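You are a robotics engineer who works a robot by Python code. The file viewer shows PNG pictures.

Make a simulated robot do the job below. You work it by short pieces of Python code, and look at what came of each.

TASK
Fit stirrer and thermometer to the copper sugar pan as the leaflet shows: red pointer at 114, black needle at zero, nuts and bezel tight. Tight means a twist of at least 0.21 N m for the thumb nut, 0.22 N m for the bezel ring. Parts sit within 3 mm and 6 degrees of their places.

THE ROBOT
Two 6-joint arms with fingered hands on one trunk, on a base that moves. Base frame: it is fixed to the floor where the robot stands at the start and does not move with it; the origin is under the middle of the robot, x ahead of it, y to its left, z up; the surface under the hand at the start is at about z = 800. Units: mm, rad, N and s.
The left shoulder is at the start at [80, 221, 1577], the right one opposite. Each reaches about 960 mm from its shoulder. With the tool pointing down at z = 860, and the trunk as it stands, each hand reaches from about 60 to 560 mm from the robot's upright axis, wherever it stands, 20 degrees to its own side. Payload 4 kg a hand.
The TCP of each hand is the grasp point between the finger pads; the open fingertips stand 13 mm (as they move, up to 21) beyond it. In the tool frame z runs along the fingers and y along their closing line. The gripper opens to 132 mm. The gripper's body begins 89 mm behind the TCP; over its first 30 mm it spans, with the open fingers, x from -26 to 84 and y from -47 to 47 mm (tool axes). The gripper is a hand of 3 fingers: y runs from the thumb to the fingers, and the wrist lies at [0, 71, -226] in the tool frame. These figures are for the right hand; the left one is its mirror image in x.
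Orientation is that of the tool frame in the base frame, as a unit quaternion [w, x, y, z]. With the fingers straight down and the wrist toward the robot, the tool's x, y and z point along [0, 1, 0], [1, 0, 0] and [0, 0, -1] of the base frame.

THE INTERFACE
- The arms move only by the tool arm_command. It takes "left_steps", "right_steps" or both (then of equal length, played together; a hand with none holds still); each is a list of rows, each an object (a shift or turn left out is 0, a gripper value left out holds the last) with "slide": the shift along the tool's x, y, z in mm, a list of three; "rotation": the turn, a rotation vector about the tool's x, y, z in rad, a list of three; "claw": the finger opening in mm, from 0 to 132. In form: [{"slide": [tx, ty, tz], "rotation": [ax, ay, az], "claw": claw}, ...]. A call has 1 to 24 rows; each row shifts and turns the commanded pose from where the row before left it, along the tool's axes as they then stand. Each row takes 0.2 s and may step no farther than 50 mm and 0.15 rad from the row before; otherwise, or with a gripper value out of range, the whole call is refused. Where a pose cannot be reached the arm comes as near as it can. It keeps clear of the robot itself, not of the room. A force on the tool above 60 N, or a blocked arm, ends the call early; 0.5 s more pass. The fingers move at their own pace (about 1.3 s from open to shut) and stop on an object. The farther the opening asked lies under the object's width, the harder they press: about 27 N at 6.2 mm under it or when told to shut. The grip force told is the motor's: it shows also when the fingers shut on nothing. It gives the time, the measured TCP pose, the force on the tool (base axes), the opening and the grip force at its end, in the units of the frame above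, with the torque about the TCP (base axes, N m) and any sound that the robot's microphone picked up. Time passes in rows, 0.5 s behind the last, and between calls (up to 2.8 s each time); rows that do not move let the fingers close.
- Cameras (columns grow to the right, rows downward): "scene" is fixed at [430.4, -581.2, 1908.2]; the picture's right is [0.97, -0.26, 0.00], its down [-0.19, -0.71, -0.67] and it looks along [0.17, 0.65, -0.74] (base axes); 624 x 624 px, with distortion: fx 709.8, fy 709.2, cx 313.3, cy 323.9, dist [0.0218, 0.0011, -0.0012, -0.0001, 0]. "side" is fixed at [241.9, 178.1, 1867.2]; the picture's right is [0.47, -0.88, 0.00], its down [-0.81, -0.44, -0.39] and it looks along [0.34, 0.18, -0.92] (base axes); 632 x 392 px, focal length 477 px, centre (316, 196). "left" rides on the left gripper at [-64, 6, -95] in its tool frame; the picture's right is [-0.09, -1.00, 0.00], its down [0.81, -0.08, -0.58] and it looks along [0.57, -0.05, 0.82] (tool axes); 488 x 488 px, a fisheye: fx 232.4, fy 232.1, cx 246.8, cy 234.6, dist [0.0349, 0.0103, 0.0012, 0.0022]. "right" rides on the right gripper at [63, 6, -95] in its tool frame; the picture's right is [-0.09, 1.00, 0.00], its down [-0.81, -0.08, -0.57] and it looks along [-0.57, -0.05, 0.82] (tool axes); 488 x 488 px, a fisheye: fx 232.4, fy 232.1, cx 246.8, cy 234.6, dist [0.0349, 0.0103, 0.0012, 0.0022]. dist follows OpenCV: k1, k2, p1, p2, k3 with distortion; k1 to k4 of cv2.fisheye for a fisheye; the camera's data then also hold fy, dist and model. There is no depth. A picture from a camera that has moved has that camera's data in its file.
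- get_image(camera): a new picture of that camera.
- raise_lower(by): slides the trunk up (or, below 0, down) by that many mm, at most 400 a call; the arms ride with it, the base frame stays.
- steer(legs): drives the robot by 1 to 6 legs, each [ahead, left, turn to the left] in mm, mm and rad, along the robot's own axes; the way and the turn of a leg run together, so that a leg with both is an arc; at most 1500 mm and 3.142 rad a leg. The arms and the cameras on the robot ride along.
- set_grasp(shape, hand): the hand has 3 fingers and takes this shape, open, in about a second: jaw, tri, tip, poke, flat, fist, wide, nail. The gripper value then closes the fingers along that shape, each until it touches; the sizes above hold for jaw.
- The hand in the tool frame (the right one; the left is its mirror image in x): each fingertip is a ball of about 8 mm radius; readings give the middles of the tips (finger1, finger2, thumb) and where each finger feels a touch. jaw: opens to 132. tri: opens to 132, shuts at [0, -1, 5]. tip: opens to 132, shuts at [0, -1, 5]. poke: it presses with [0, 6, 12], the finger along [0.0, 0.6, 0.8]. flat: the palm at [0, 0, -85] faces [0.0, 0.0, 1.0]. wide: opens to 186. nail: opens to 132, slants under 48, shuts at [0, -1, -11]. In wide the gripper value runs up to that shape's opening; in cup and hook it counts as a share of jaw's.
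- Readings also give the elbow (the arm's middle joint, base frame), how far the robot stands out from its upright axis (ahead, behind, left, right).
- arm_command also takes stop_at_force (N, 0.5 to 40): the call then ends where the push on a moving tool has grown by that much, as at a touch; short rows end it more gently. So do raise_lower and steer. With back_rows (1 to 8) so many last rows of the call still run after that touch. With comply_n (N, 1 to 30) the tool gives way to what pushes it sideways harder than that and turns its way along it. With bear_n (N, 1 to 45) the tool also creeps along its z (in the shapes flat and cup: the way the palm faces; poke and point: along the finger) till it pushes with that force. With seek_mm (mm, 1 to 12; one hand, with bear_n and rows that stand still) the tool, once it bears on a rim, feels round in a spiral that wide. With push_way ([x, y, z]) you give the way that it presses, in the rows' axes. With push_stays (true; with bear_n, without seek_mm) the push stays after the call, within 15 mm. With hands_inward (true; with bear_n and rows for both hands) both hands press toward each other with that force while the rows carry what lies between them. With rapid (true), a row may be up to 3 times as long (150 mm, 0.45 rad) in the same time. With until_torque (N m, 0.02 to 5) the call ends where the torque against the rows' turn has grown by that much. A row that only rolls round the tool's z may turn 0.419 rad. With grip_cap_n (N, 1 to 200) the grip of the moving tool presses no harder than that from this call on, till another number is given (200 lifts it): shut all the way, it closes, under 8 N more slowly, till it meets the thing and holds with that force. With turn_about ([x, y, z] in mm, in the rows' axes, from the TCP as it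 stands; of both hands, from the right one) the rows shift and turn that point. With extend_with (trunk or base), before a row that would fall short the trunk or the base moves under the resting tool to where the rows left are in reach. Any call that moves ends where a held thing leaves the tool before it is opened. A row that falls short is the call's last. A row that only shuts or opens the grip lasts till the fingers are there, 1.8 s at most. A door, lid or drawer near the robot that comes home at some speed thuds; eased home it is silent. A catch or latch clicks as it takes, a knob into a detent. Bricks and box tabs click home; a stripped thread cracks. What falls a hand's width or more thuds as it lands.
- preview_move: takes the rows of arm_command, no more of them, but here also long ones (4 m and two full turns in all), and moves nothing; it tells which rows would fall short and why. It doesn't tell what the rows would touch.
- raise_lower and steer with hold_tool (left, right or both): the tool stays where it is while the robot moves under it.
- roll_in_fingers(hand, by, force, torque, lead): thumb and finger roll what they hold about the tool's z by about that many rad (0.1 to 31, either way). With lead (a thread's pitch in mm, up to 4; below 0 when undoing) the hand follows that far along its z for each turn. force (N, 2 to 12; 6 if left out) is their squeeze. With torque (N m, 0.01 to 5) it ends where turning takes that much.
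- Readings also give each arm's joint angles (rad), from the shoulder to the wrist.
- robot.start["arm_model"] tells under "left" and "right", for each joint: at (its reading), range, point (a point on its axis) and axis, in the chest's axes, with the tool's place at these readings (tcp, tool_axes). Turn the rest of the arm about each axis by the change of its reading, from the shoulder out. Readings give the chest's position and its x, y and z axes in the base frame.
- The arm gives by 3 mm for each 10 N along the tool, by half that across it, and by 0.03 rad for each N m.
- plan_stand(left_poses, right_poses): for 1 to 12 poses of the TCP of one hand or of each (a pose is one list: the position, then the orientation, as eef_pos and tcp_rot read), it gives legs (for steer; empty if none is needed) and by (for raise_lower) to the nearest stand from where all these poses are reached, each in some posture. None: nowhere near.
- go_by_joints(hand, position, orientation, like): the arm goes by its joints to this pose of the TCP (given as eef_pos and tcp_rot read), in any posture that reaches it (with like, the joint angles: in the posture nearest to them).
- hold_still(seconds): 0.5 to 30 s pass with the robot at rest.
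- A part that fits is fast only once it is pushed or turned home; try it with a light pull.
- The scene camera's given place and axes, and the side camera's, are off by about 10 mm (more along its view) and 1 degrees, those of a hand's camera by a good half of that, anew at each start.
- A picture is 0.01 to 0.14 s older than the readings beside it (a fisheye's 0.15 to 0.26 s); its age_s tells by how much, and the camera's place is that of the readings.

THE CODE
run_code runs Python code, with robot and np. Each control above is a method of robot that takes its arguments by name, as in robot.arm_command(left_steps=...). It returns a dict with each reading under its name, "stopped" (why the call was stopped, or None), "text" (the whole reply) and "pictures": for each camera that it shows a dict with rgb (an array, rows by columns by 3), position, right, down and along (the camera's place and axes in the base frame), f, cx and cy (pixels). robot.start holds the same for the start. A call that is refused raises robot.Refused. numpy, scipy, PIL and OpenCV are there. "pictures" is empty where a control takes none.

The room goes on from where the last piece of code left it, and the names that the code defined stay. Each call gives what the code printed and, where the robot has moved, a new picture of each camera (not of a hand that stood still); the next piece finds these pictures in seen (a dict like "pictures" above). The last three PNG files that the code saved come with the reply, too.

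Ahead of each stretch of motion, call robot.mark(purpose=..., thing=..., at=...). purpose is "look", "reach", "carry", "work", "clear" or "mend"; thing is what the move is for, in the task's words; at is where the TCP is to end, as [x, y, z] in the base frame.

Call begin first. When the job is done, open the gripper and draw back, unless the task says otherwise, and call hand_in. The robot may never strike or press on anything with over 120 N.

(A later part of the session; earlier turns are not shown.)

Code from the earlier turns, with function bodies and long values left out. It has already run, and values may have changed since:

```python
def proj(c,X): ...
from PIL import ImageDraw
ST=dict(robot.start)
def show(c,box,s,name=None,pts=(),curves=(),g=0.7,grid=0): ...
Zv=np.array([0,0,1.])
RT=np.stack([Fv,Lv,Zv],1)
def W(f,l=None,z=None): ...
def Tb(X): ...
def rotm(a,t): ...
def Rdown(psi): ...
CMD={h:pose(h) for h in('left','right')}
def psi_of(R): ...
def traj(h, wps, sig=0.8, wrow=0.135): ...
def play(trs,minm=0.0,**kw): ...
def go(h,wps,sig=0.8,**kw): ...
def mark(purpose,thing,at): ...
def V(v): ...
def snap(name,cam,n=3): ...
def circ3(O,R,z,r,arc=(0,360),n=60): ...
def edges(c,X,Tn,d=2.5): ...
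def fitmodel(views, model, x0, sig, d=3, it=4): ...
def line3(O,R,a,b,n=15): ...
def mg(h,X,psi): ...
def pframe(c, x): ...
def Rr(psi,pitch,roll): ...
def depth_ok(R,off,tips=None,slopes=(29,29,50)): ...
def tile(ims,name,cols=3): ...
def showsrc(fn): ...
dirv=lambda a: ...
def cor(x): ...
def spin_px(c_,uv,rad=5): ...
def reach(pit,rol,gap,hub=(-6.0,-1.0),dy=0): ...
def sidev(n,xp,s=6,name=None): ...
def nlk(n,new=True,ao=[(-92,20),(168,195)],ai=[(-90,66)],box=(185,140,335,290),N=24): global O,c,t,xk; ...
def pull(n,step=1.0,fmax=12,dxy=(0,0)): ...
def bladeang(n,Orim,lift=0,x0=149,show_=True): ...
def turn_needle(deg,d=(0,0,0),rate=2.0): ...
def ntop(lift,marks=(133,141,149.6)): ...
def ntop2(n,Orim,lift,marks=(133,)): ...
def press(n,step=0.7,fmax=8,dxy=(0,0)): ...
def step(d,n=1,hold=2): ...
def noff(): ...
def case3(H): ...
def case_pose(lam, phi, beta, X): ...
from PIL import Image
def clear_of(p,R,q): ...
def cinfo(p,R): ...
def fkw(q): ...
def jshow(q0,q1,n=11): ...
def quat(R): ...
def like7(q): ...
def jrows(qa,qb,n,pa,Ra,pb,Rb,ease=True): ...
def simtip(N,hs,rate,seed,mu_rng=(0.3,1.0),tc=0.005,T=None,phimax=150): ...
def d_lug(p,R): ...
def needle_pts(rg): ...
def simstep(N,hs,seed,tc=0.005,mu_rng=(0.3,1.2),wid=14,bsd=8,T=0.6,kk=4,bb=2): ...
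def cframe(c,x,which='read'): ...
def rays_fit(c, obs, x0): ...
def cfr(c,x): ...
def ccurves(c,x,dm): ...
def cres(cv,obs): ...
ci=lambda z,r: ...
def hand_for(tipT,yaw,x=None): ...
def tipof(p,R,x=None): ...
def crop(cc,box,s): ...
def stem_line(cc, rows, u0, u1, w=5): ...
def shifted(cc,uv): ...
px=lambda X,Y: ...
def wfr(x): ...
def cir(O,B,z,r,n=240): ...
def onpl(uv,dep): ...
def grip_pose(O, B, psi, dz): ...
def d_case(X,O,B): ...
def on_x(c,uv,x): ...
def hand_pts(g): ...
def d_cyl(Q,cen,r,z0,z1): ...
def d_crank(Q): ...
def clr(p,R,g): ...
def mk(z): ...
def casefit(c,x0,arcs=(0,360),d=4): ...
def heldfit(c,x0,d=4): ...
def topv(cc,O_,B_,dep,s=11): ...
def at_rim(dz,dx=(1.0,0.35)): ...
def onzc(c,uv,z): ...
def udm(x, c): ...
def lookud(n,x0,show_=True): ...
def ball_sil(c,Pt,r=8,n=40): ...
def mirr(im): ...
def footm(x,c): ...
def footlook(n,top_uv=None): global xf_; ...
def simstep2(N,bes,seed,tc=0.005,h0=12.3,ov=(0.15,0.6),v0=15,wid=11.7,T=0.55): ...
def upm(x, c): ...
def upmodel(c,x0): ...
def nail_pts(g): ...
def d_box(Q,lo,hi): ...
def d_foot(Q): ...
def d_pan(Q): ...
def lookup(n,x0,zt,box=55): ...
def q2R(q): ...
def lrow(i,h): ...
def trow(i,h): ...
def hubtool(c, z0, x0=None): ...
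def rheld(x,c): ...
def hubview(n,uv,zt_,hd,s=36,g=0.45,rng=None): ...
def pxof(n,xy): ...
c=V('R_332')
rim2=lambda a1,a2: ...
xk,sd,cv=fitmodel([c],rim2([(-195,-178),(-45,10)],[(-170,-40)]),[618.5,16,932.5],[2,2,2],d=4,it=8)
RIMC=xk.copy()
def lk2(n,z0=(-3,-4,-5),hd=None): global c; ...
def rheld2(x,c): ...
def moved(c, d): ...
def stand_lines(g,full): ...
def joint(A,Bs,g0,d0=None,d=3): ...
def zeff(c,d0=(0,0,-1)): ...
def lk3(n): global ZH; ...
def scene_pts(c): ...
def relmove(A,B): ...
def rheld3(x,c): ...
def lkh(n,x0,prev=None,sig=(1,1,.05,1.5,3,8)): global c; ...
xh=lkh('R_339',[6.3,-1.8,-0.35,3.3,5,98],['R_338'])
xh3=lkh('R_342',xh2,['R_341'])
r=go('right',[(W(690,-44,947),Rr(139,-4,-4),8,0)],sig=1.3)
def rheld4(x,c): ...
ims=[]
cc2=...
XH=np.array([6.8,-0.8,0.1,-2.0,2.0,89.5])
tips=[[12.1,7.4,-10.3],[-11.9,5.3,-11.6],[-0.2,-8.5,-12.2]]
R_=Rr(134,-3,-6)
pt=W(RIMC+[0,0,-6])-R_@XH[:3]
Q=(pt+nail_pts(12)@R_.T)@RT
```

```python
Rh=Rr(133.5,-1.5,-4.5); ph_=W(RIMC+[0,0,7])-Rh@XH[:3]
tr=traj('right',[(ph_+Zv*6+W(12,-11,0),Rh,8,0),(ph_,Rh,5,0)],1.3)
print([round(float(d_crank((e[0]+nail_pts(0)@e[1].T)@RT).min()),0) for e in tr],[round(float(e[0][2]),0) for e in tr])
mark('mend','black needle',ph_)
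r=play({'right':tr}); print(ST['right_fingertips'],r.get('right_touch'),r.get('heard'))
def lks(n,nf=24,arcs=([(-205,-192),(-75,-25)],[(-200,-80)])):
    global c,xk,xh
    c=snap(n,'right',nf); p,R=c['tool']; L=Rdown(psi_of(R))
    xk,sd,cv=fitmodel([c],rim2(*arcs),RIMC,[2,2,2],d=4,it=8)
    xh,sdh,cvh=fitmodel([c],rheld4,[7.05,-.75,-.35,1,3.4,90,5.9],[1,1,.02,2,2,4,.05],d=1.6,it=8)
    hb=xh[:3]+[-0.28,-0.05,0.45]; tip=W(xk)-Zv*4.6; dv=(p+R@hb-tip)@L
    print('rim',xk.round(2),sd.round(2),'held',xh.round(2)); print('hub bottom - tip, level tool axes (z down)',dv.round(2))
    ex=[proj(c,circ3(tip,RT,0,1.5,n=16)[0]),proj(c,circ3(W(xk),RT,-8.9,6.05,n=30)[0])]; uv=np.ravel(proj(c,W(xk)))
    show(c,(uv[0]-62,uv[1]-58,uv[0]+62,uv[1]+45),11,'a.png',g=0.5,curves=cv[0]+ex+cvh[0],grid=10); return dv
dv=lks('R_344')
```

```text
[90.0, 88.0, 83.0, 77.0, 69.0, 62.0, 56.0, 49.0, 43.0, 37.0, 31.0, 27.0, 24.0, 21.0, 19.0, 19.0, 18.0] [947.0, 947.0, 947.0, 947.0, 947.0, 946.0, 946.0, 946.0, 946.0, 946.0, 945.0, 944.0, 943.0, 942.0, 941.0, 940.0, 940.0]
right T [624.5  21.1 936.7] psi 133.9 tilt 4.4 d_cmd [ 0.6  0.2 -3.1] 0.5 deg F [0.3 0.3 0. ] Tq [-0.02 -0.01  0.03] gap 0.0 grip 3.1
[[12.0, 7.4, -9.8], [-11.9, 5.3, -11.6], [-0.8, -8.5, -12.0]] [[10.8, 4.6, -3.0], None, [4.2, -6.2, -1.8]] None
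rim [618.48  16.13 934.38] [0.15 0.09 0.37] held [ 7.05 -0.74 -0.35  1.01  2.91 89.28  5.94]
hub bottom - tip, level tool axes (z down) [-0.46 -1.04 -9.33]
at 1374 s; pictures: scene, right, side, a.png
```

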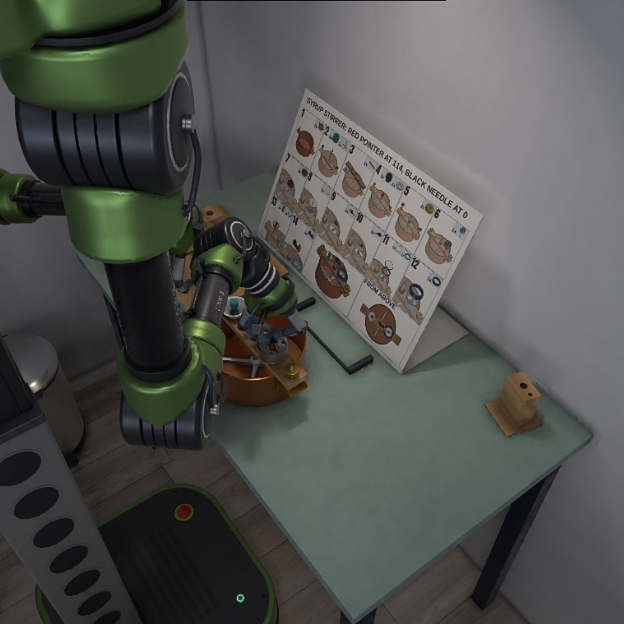

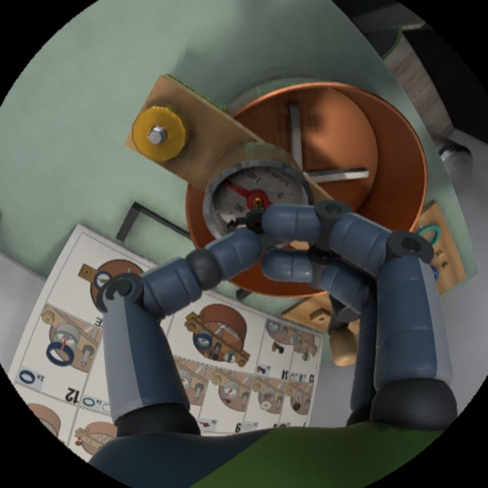

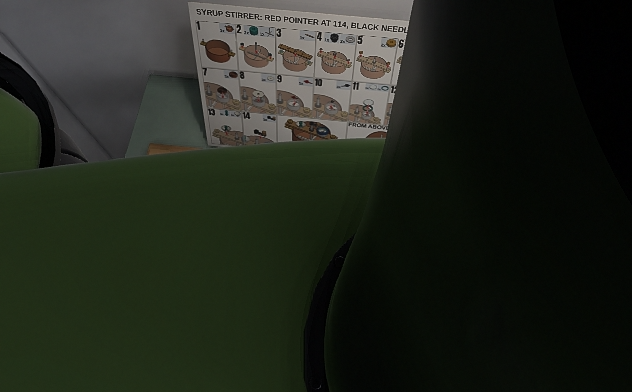

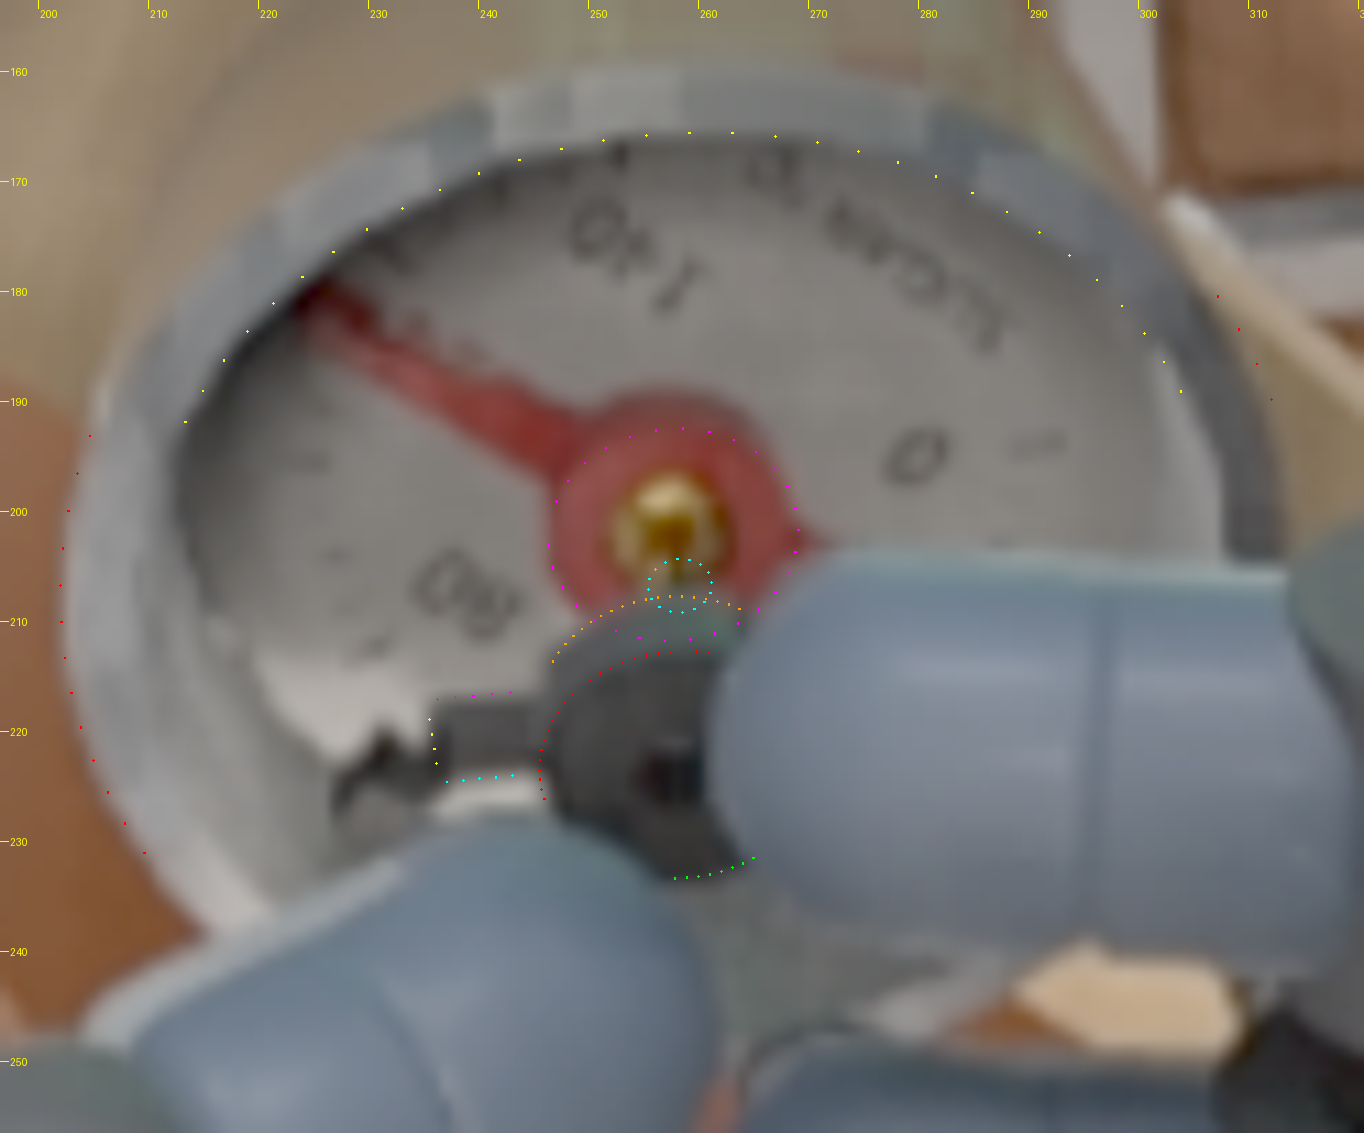

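```python
def rim3(x,c):
    O=W(x[:3]); return [circ3(O,RT,0,28.4,[(-221,-196),(-78,-22)],n=120),circ3(O,RT,0,24.87,[(-222,-62)],n=120)]
def rim3r(x,c): return rim3(x,c)+[circ3(W(x[:3])+W(x[3],x[4],0),RT,-8.9,6.0,[(-85,-25),(-215,-185)],n=48)]
for x0 in([618.6,15.7,932.3],[618.5,16.1,934.3]):
    xk,sd,cv=fitmodel([c],rim3,x0,[2,2,2],d=3,it=8); print(xk.round(2),sd.round(2))
P_,T_=[np.concatenate(z) for z in zip(*rim3(xk,c))]; e=edges(c,P_,T_,1.5); print(((e[0]-proj(c,P_))*e[1]).sum(1).round(1))
p,R=c['tool']; L=Rdown(psi_of(R)); hb=xh[:3]+[-0.28,-0.05,0.45]; tip=W(xk)-Zv*4.6; print(((p+R@hb-tip)@L).round(2))
ex=[proj(c,circ3(tip,RT,0,1.5,n=16)[0]),proj(c,circ3(W(xk),RT,-8.9,6.05,n=30)[0]),proj(c,circ3(W(xk),RT,-8.9,2.6,n=20)[0])]; uv=np.ravel(proj(c,W(xk)))
show(c,(uv[0]-62,uv[1]-58,uv[0]+62,uv[1]+35),12,'a.png',g=0.6,curves=cv[0]+ex,grid=10)
```

```text
[618.41  16.1  934.54] [0.09 0.07 0.23]
[618.4   16.1  934.58] [0.09 0.07 0.23]
[ 1.   0.8  1.1  0.9  1.   1.   1.   1.   0.7 -0.8 -0.7 -0.1  0.  -0.1  0.1  0.2  0.2  0.1 -0.2  0.  -0.1 -0.1 -0.4 -0.2 -0.1 -0.2  0.1 -0.4 -0.2
  0.1  0.  -0.4 -0.6 -0.3  0.1 -0.4 -0.4 -0.7 -0.1  0.2  0.6 -0.4 -0.3  0.   0.2  0.   0.  -0.5 -1.  -1.  -0.2 -0.6 -0.2  0.   0.1  0.2  0.1 -0.1
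 -0.2  0.1 -0.4 -0.5 -0.2  0.1  0.2 -0.1 -0.2  0.   0.5  0.7  0.6  0.2  0.  -0.2  0.   0.   0.3  0.2  1.1  0.8  0.2 -0.7]
[-0.54 -1.07 -9.13]
at 1374 s; pictures: a.png
```

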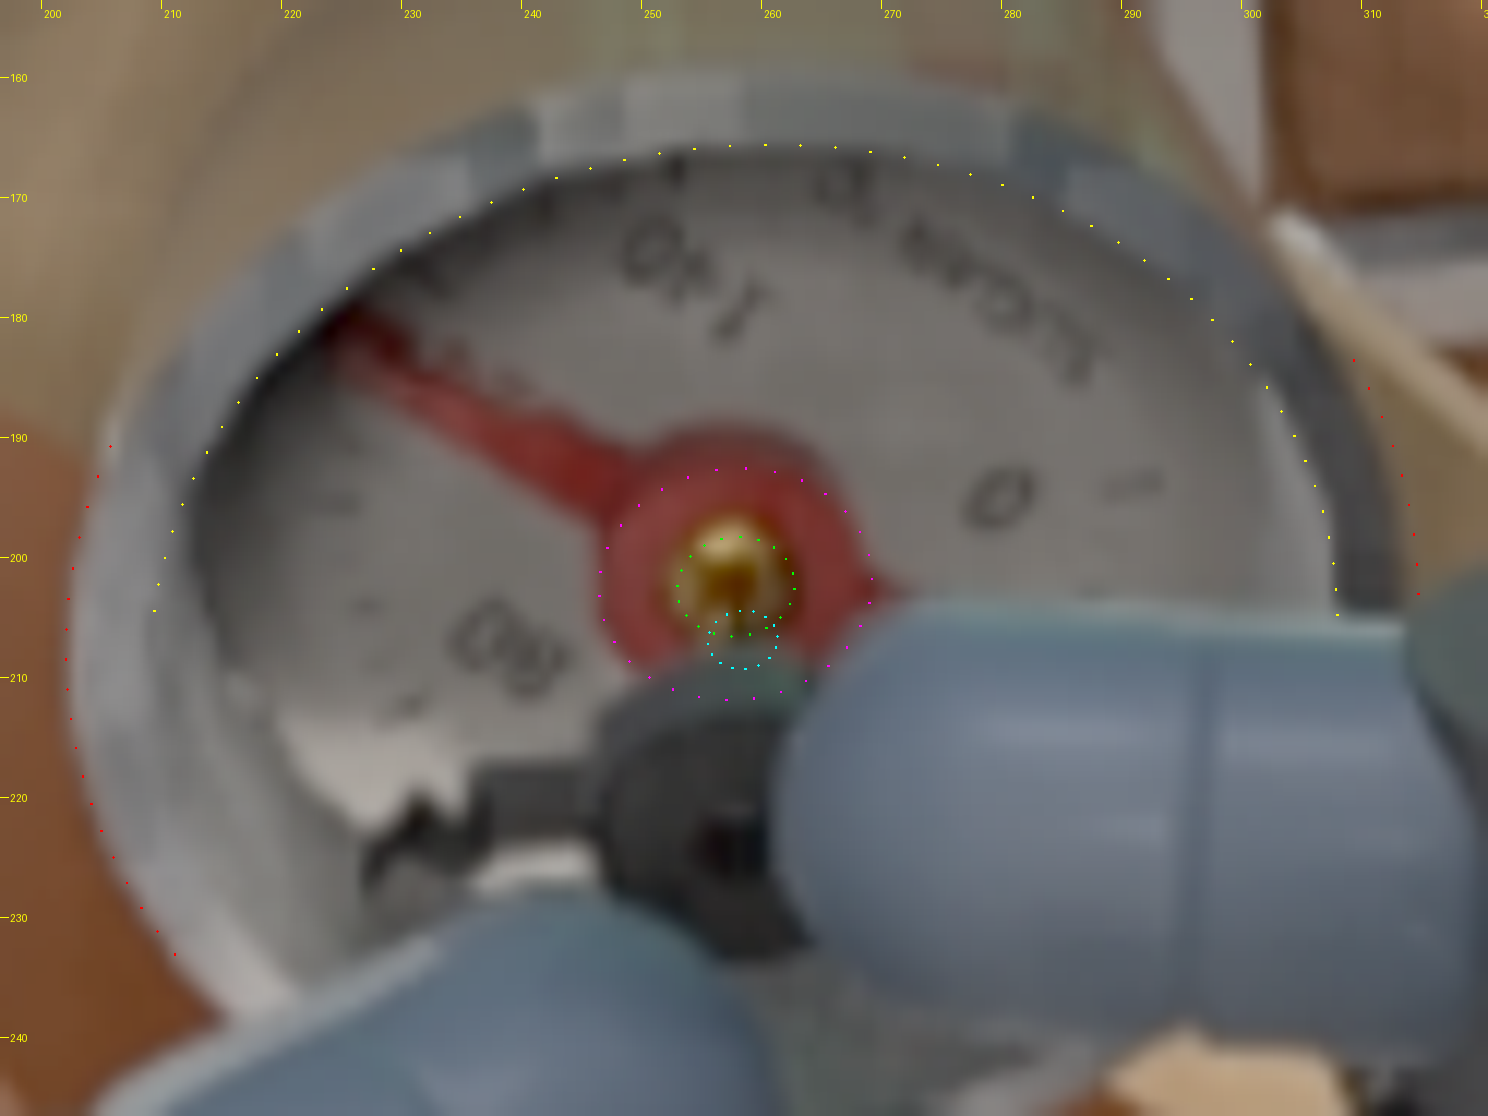

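```python
def rim4(x,c):
    O=W(x[:3]); return [circ3(O,RT,0,28.1,[(-221,-200),(-78,-22)],n=120),circ3(O,RT,0,24.87,[(-222,-76)],n=120)]
def redm(O): return lambda x,c:[circ3(O+W(x[0],x[1],0),RT,-8.9,6.0,[(-95,-30),(-215,-185)],n=48),circ3(O+W(x[0],x[1],0),RT,-13.2,6.0,[(-180,-110)],n=48)]
for n in['R_332','R_344']:
    cc=V(n); m_=rim4 if n=='R_344' else rim2([(-195,-178),(-45,10)],[(-170,-40)]); xk,sd,cv=fitmodel([cc],m_,RIMC+[0,0,1],[2,2,2],d=4,it=8); xr,sdr,_=fitmodel([cc],redm(W(xk)),[0,0],[1,1],d=2,it=6); print(n,xk.round(2),'red',xr.round(2),sdr.round(2))
REF=cc; XK0=xk.copy(); TIPOFF=W(0.1,-0.3,0)
def lks(n,nf=24):
    global c,xk,xh
    c=snap(n,'right',nf); p,R=c['tool']; L=Rdown(psi_of(R))
    xk,sd,cv=fitmodel([c],rim4,XK0,[2,2,2],d=4,it=8)
    xh,sdh,cvh=fitmodel([c],rheld4,[7.05,-.75,-.35,1,3.4,90,5.9],[1,1,.02,2,2,4,.05],d=1.6,it=8)
    hb=xh[:3]+[-0.28,-0.05,0.45]; tip=W(xk)-Zv*4.6+TIPOFF; dv=(p+R@hb-tip)@L
    print('rim',xk.round(2),sd.round(2),'held',xh.round(2)); print('hub bottom - tip, level tool axes (z down)',dv.round(2),'px diff',(np.ravel(proj(c,p+R@hb))-np.ravel(proj(c,tip))).round(2))
    ex=[proj(c,circ3(tip,RT,0,1.5,n=16)[0]),proj(c,circ3(tip,RT,-4.3,6.05,n=30)[0])]; uv=np.ravel(proj(c,W(xk)))
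    show(c,(uv[0]-62,uv[1]-58,uv[0]+62,uv[1]+35),11,'a.png',g=0.5,curves=cv[0]+ex,grid=10)
    tile([show(c,(230,196,278,240),15,g=0.45,grid=10),show(c,(230,196,278,240),15,g=0.45,curves=cvh[0]+ex)],'b.png',2); return dv
p,R=CMD['right']; L=Rdown(psi_of(R))
r=go('right',[(p+L@np.array([0.55,0.8,6.6]),R,1.6,0)],sig=0.6,stop_at_force=2.5); print(ST['right_fingertips'],r.get('right_touch'),r.get('heard'))
dv=lks('R_345')
```

```text
R_332 [619.52  15.64 932.15] red [0.08 0.19] [0.09 0.11]
R_344 [618.25  15.8  935.32] red [-0.02 -0.15] [0.09 0.1 ]
right T [622.2  21.  932.5] psi 134.0 tilt 4.4 d_cmd [-0.8 -0.1 -0.7] 0.6 deg F [-0.4  0.5 -0.2] Tq [ 0.02 -0.01  0.04] gap 0.0 grip 3.4
[[12.0, 7.4, -9.8], [-11.9, 5.3, -11.6], [-0.8, -8.5, -12.0]] [[10.2, 3.8, -3.4], None, [5.0, -5.6, -1.7]] None
rim [618.89  15.46 933.58] [0.08 0.07 0.21] held [ 7.38 -0.74 -0.35  3.58  2.32 88.33  5.94]
hub bottom - tip, level tool axes (z down) [ 0.13  0.82 -3.5 ] px diff [2.11 3.75]
at 1375 s; pictures: scene, right, side, a.png, b.png
```

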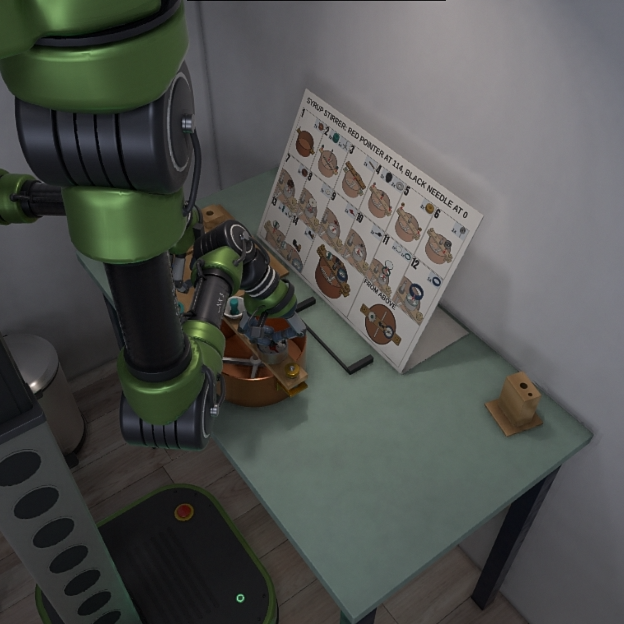

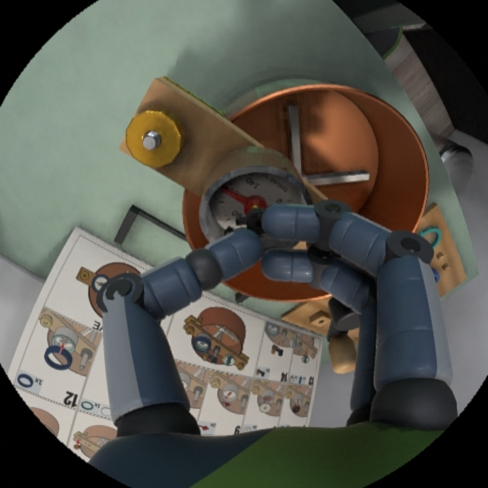

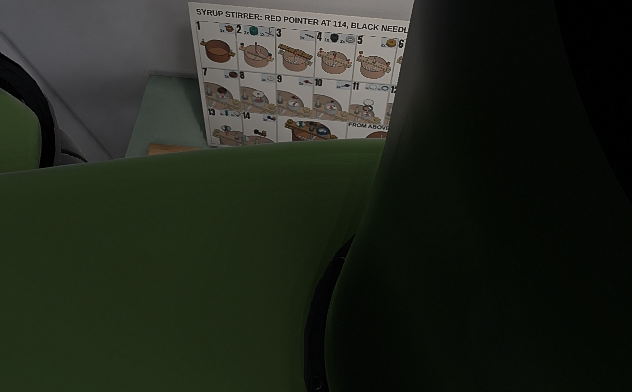

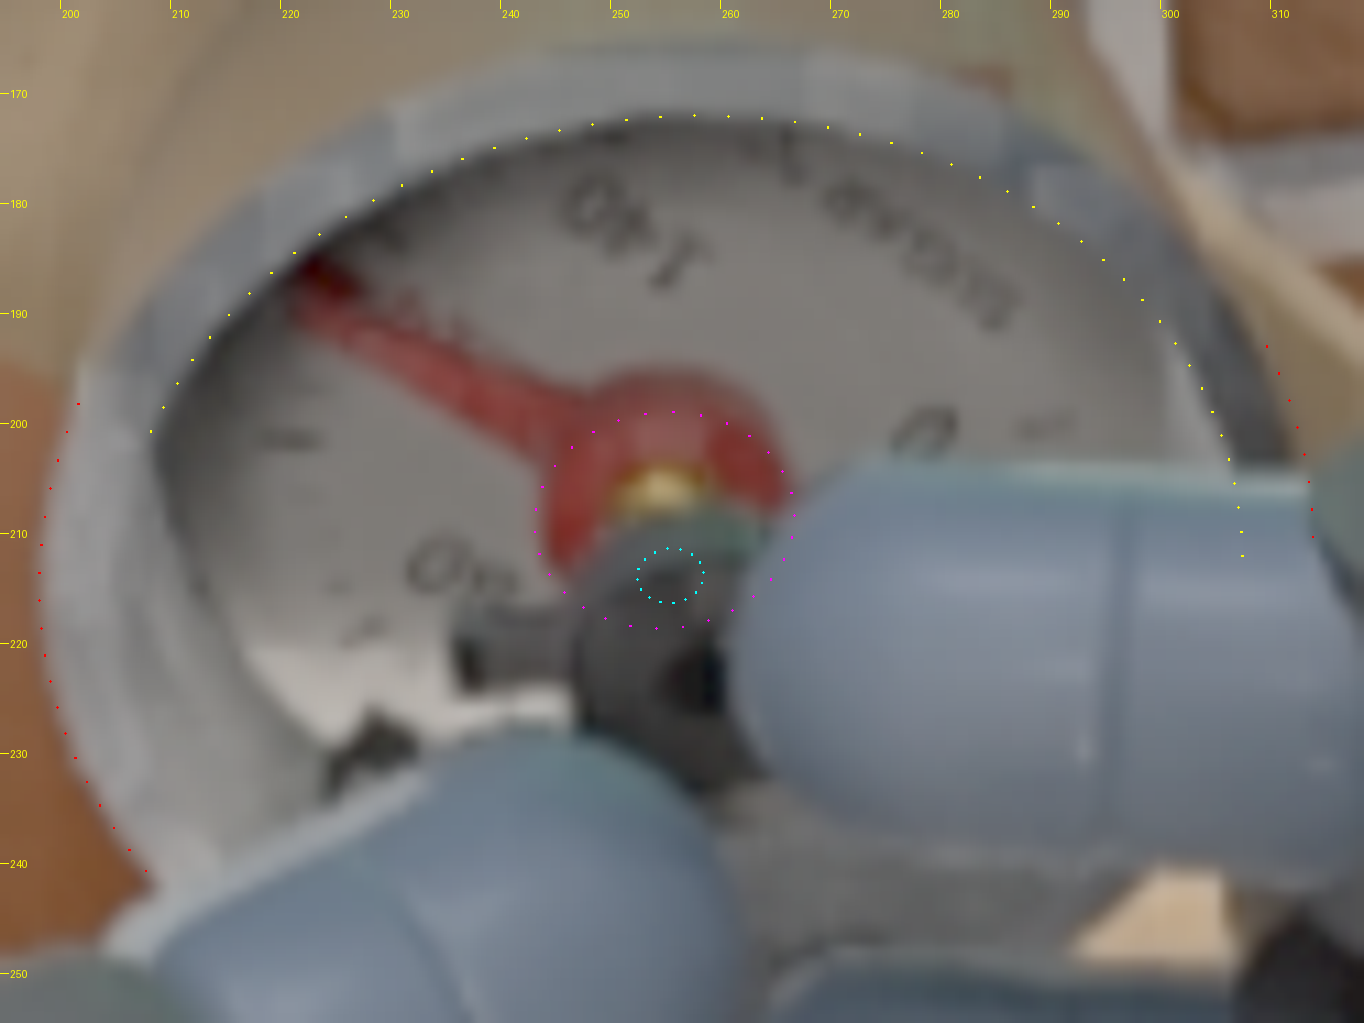

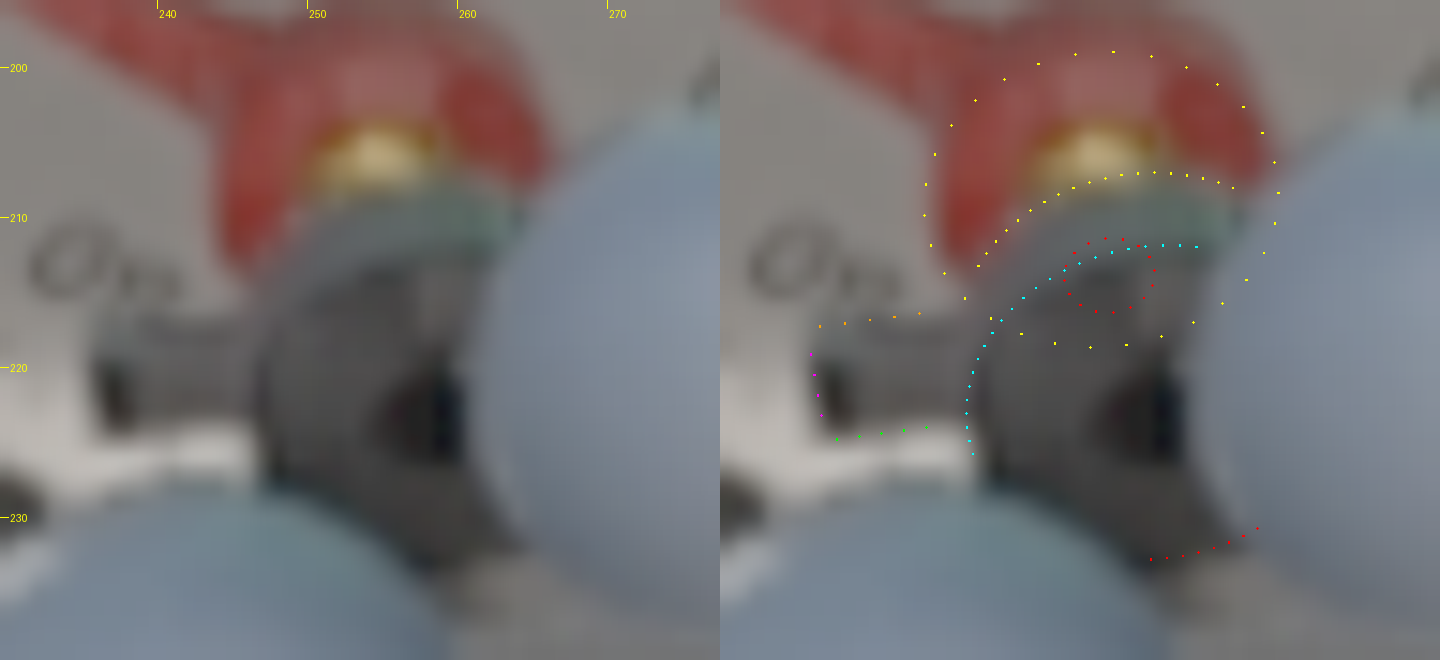

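```python
p,R=CMD['right']; L=Rdown(psi_of(R))
r=go('right',[(p+L@np.array([-0.15,-0.9,2.5]),R,0.9,0)],sig=0.5,stop_at_force=2.5); print(ST['right_fingertips'],r.get('right_touch'),r.get('heard'))
dv=lks('R_346')
```

```text
right T [622.8  19.9 930.4] psi 134.0 tilt 4.4 d_cmd [-0.8 -0.6 -0.3] 0.6 deg F [-0.1  0.8 -0.3] Tq [-0.01 -0.03 -0.02] gap 0.0 grip 3.5
[[12.0, 7.4, -9.8], [-11.9, 5.3, -11.6], [-0.8, -8.5, -12.0]] [[9.3, 4.1, -2.7], None, [4.6, -6.1, -1.9]] None
rim [619.81  15.96 934.98] [0.1  0.07 0.23] held [ 6.9  -0.73 -0.35  1.03  1.22 89.29  5.91]
hub bottom - tip, level tool axes (z down) [0.5  0.2  0.36] px diff [ 0.3 -1.3]
at 1376 s; pictures: scene, side, a.png, b.png
```

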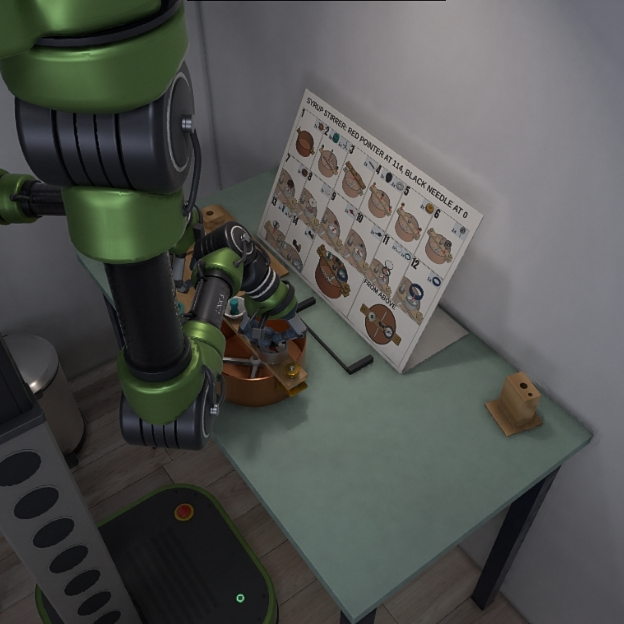

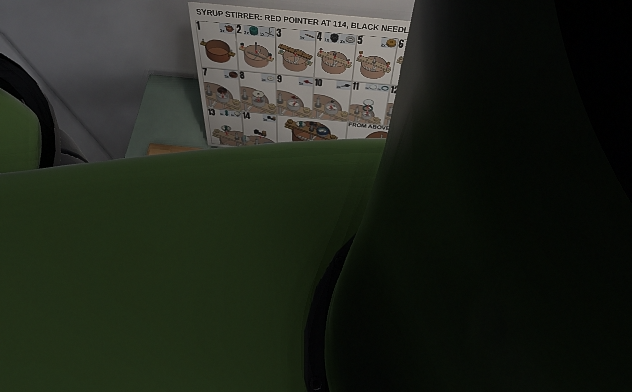

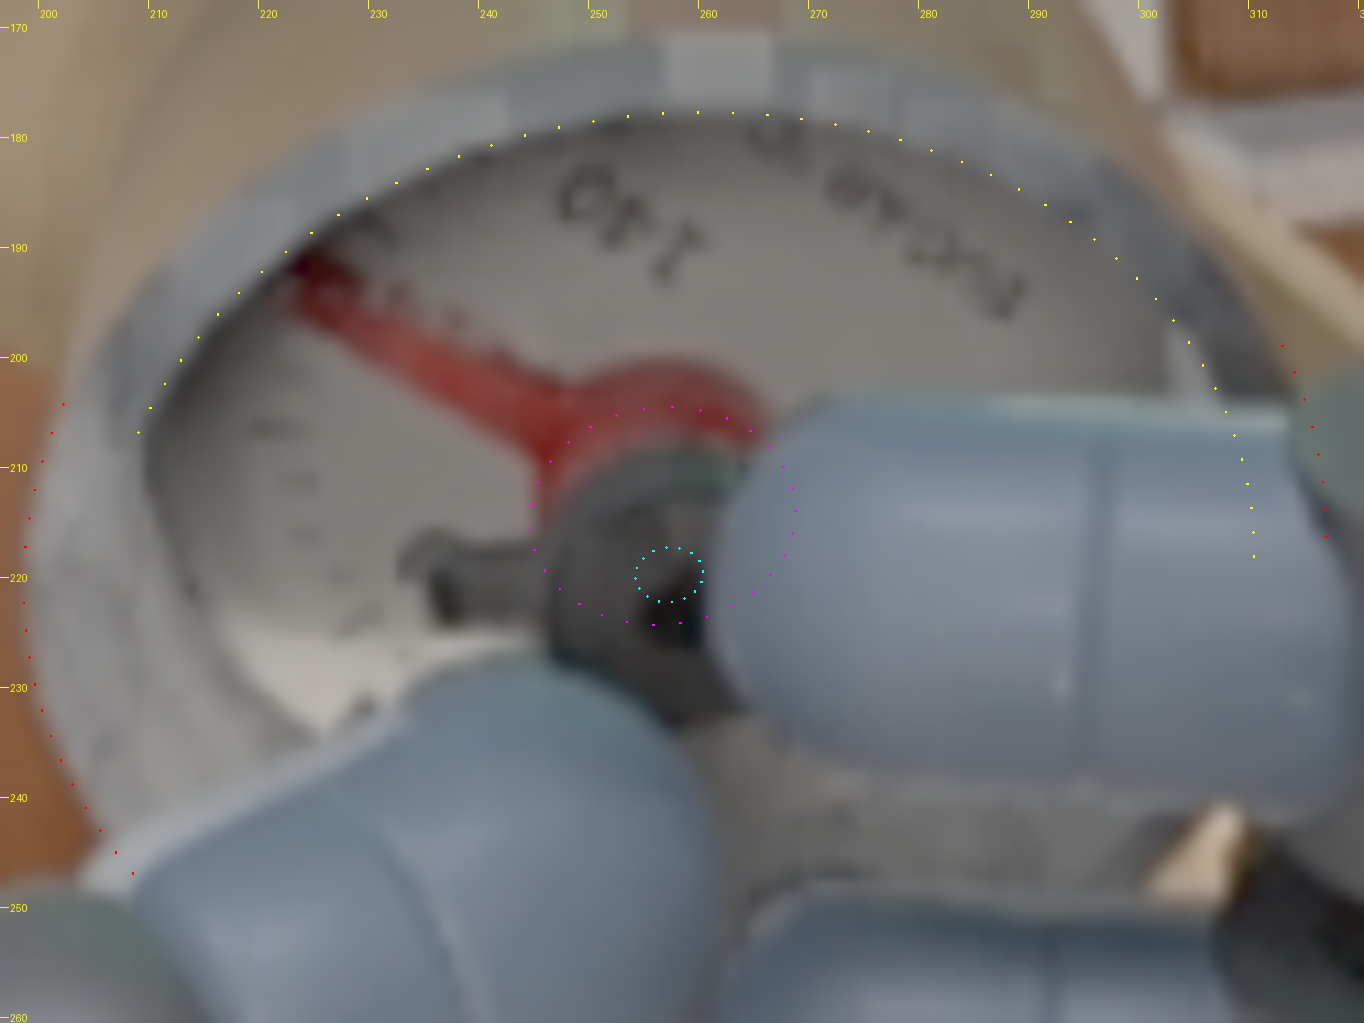

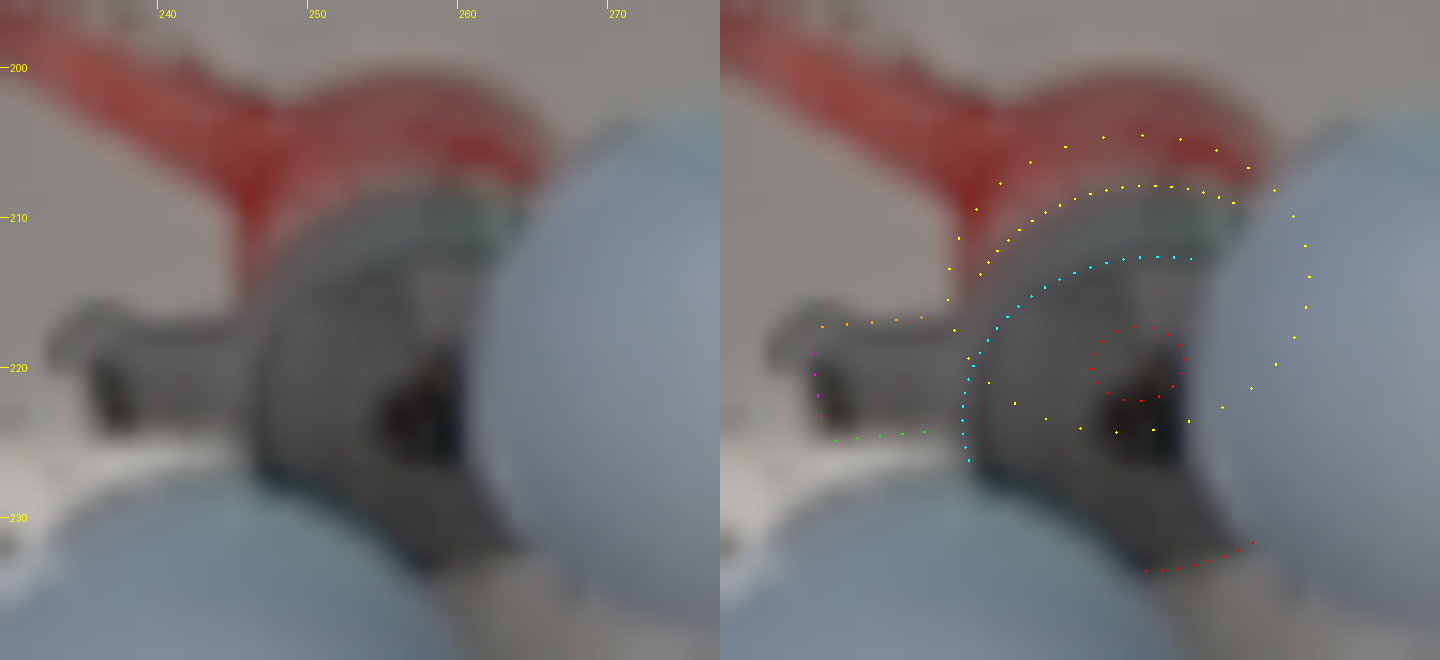

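```python
cs_=[proj(c,circ3(W(616.5,79,886+2),RT,0,103,n=90)[0]),proj(c,circ3(W(617,-47,918),RT,0,20,n=40)[0])]
show(c,(105,65,445,320),4.6,'a.png',g=0.6,curves=cs_,grid=20)
```

```text
at 1376 s; pictures: a.png
```

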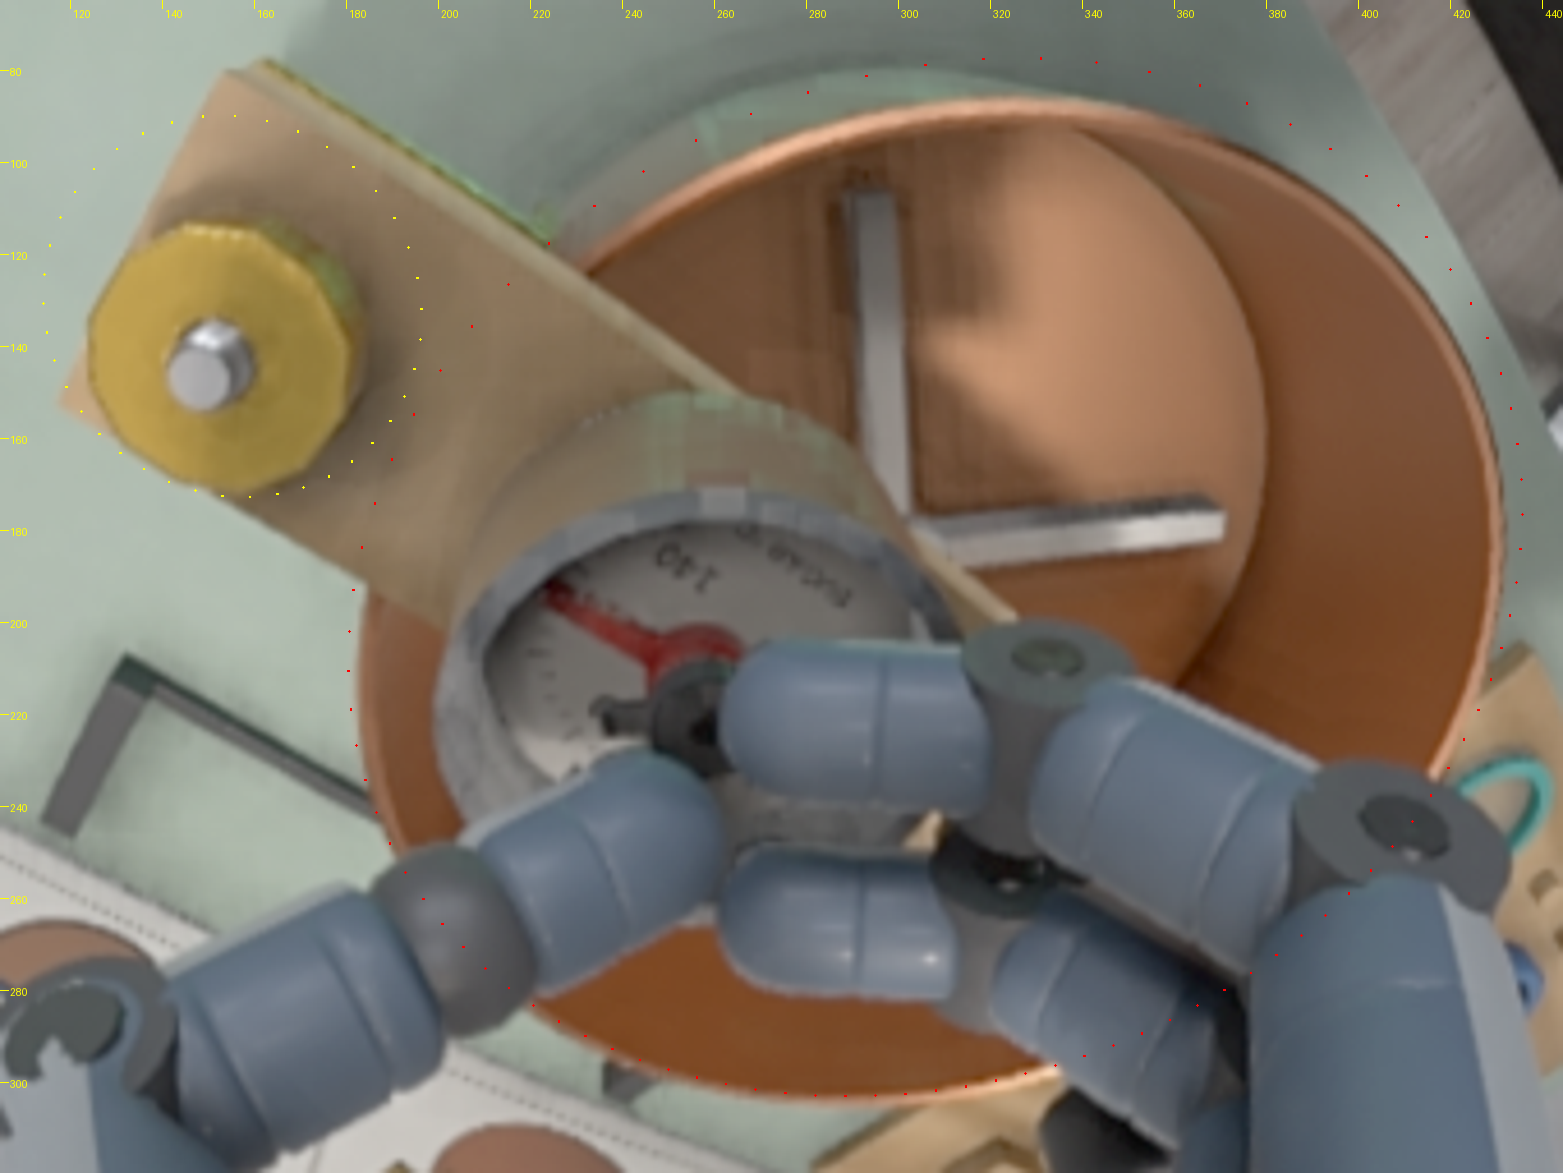

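```python
hm=Image.new('L',(488,488),0); d_=ImageDraw.Draw(hm)
d_.polygon([(233,213),(244,210),(252,205),(266,203),(272,200),(312,201),(320,197),(345,200),(355,211),(395,229),(420,230),(437,250),(450,330),(488,330),(488,488),(60,488),(95,280),(110,270),(140,274),(178,254),(186,250),(203,244),(232,230)],fill=1); HM=np.array(hm)>0
hm2=Image.new('L',(488,488),0); ImageDraw.Draw(hm2).polygon([(226,282),(258,272),(275,285),(312,286),(322,294),(328,306),(240,306),(222,290)],fill=1); HM&=~(np.array(hm2)>0)
def vis(c,PT,bridge=False):
    P,T=PT; uv=np.round(proj(c,P)).astype(int); ok=~HM[np.clip(uv[:,1],0,487),np.clip(uv[:,0],0,487)]
    if bridge:
        C=c['position']; Q=(P+(C-P)*((903-P[:,2])/(C[2]-P[:,2]))[:,None])@RT; ok&=np.abs(Q[:,0]-618)>28; ok&=~((uv[:,0]>415)&(uv[:,1]>200)); ok&=~((uv[:,0]<345)&(uv[:,1]<130))
    return ok
def scn(g):
    # g: case(3), pan(3), pan r, pan r inner, nut(3), nut r, nut yaw, bridge f, bridge yaw, RO
    O=W(g[:3]); B=RT@rotm(Zv,np.radians(g[14])); out=[circ3(O,RT,0,g[15],[(-221,-196),(-78,-22)],n=120),circ3(O,RT,0,24.87,[(-222,-76)],n=120),circ3(W(g[3:6]),RT,0,g[6],n=200),circ3(W(g[3:6]),RT,0,g[7],[(-178,-125)],n=200)]
    for k in range(12):
        a=g[12]+30*k
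        if -150<((a+15+180)%360-180)<110 and not (-175<((a+15+180)%360-180)<-130): 
            e1,e2=dirv(a)*g[11],dirv(a+30)*g[11]; out.append(line3(W(g[8:11]),RT,(*(e1+(e2-e1)*.2),0),(*(e1+(e2-e1)*.8),0),4))
    out.append(line3(W(g[13],0,905.3),B,(44,-58,0),(44,-24,0),14)); return out
vs=[V('R_344'),V('R_345'),V('R_346')]
c=vs[2]; pts=np.array([Tb(onzc(c,uv,916+2)) for uv in[(124,140),(147,114),(173,123),(181,139),(157,172),(131,162),(132,122),(175,163)]]); nc=pts.mean(0); print(pts.round(1), [(round(float(np.degrees(np.arctan2(*(q-[617.5,-46,0])[[1,0]]))),0),round(float(np.linalg.norm((q-[617.5,-46,0])[:2])),1)) for q in pts])
print(Tb(onzc(c,(150,176),907)),Tb(onzc(c,(180,192),907)))
xp,sd,cv=fitmodel([c],lambda x,c:[tuple(z[vis(c,circ3(W(617,80,888),RT,0,100,n=200),True)] for z in circ3(W(x[:3]),RT,0,x[3],n=200))],[618,81,887,100],[3,3,1,3],d=5,it=8); print(xp.round(2),sd.round(2))
show(c,(105,65,445,320),4.6,'a.png',g=0.6,curves=cv[0],grid=20)
```

```text
[[627.7 -58.3 918. ]
 [610.6 -54.1 918. ]
 [607.7 -41.7 918. ]
 [612.1 -34.7 918. ]
 [633.4 -36.3 918. ]
 [636.2 -50.3 918. ]
 [617.6 -58.6 918. ]
 [624.  -31.  918. ]] [(-50.0, 16.0), (-131.0, 10.6), (156.0, 10.7), (116.0, 12.5), (31.0, 18.7), (-13.0, 19.1), (-89.0, 12.6), (67.0, 16.4)]
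[644.41 -39.04 907.  ] [643.38 -19.72 907.  ]
[619.8   80.16 887.11 101.36] [0.34 0.79 0.93 0.71]
at 1376 s; pictures: a.png
```

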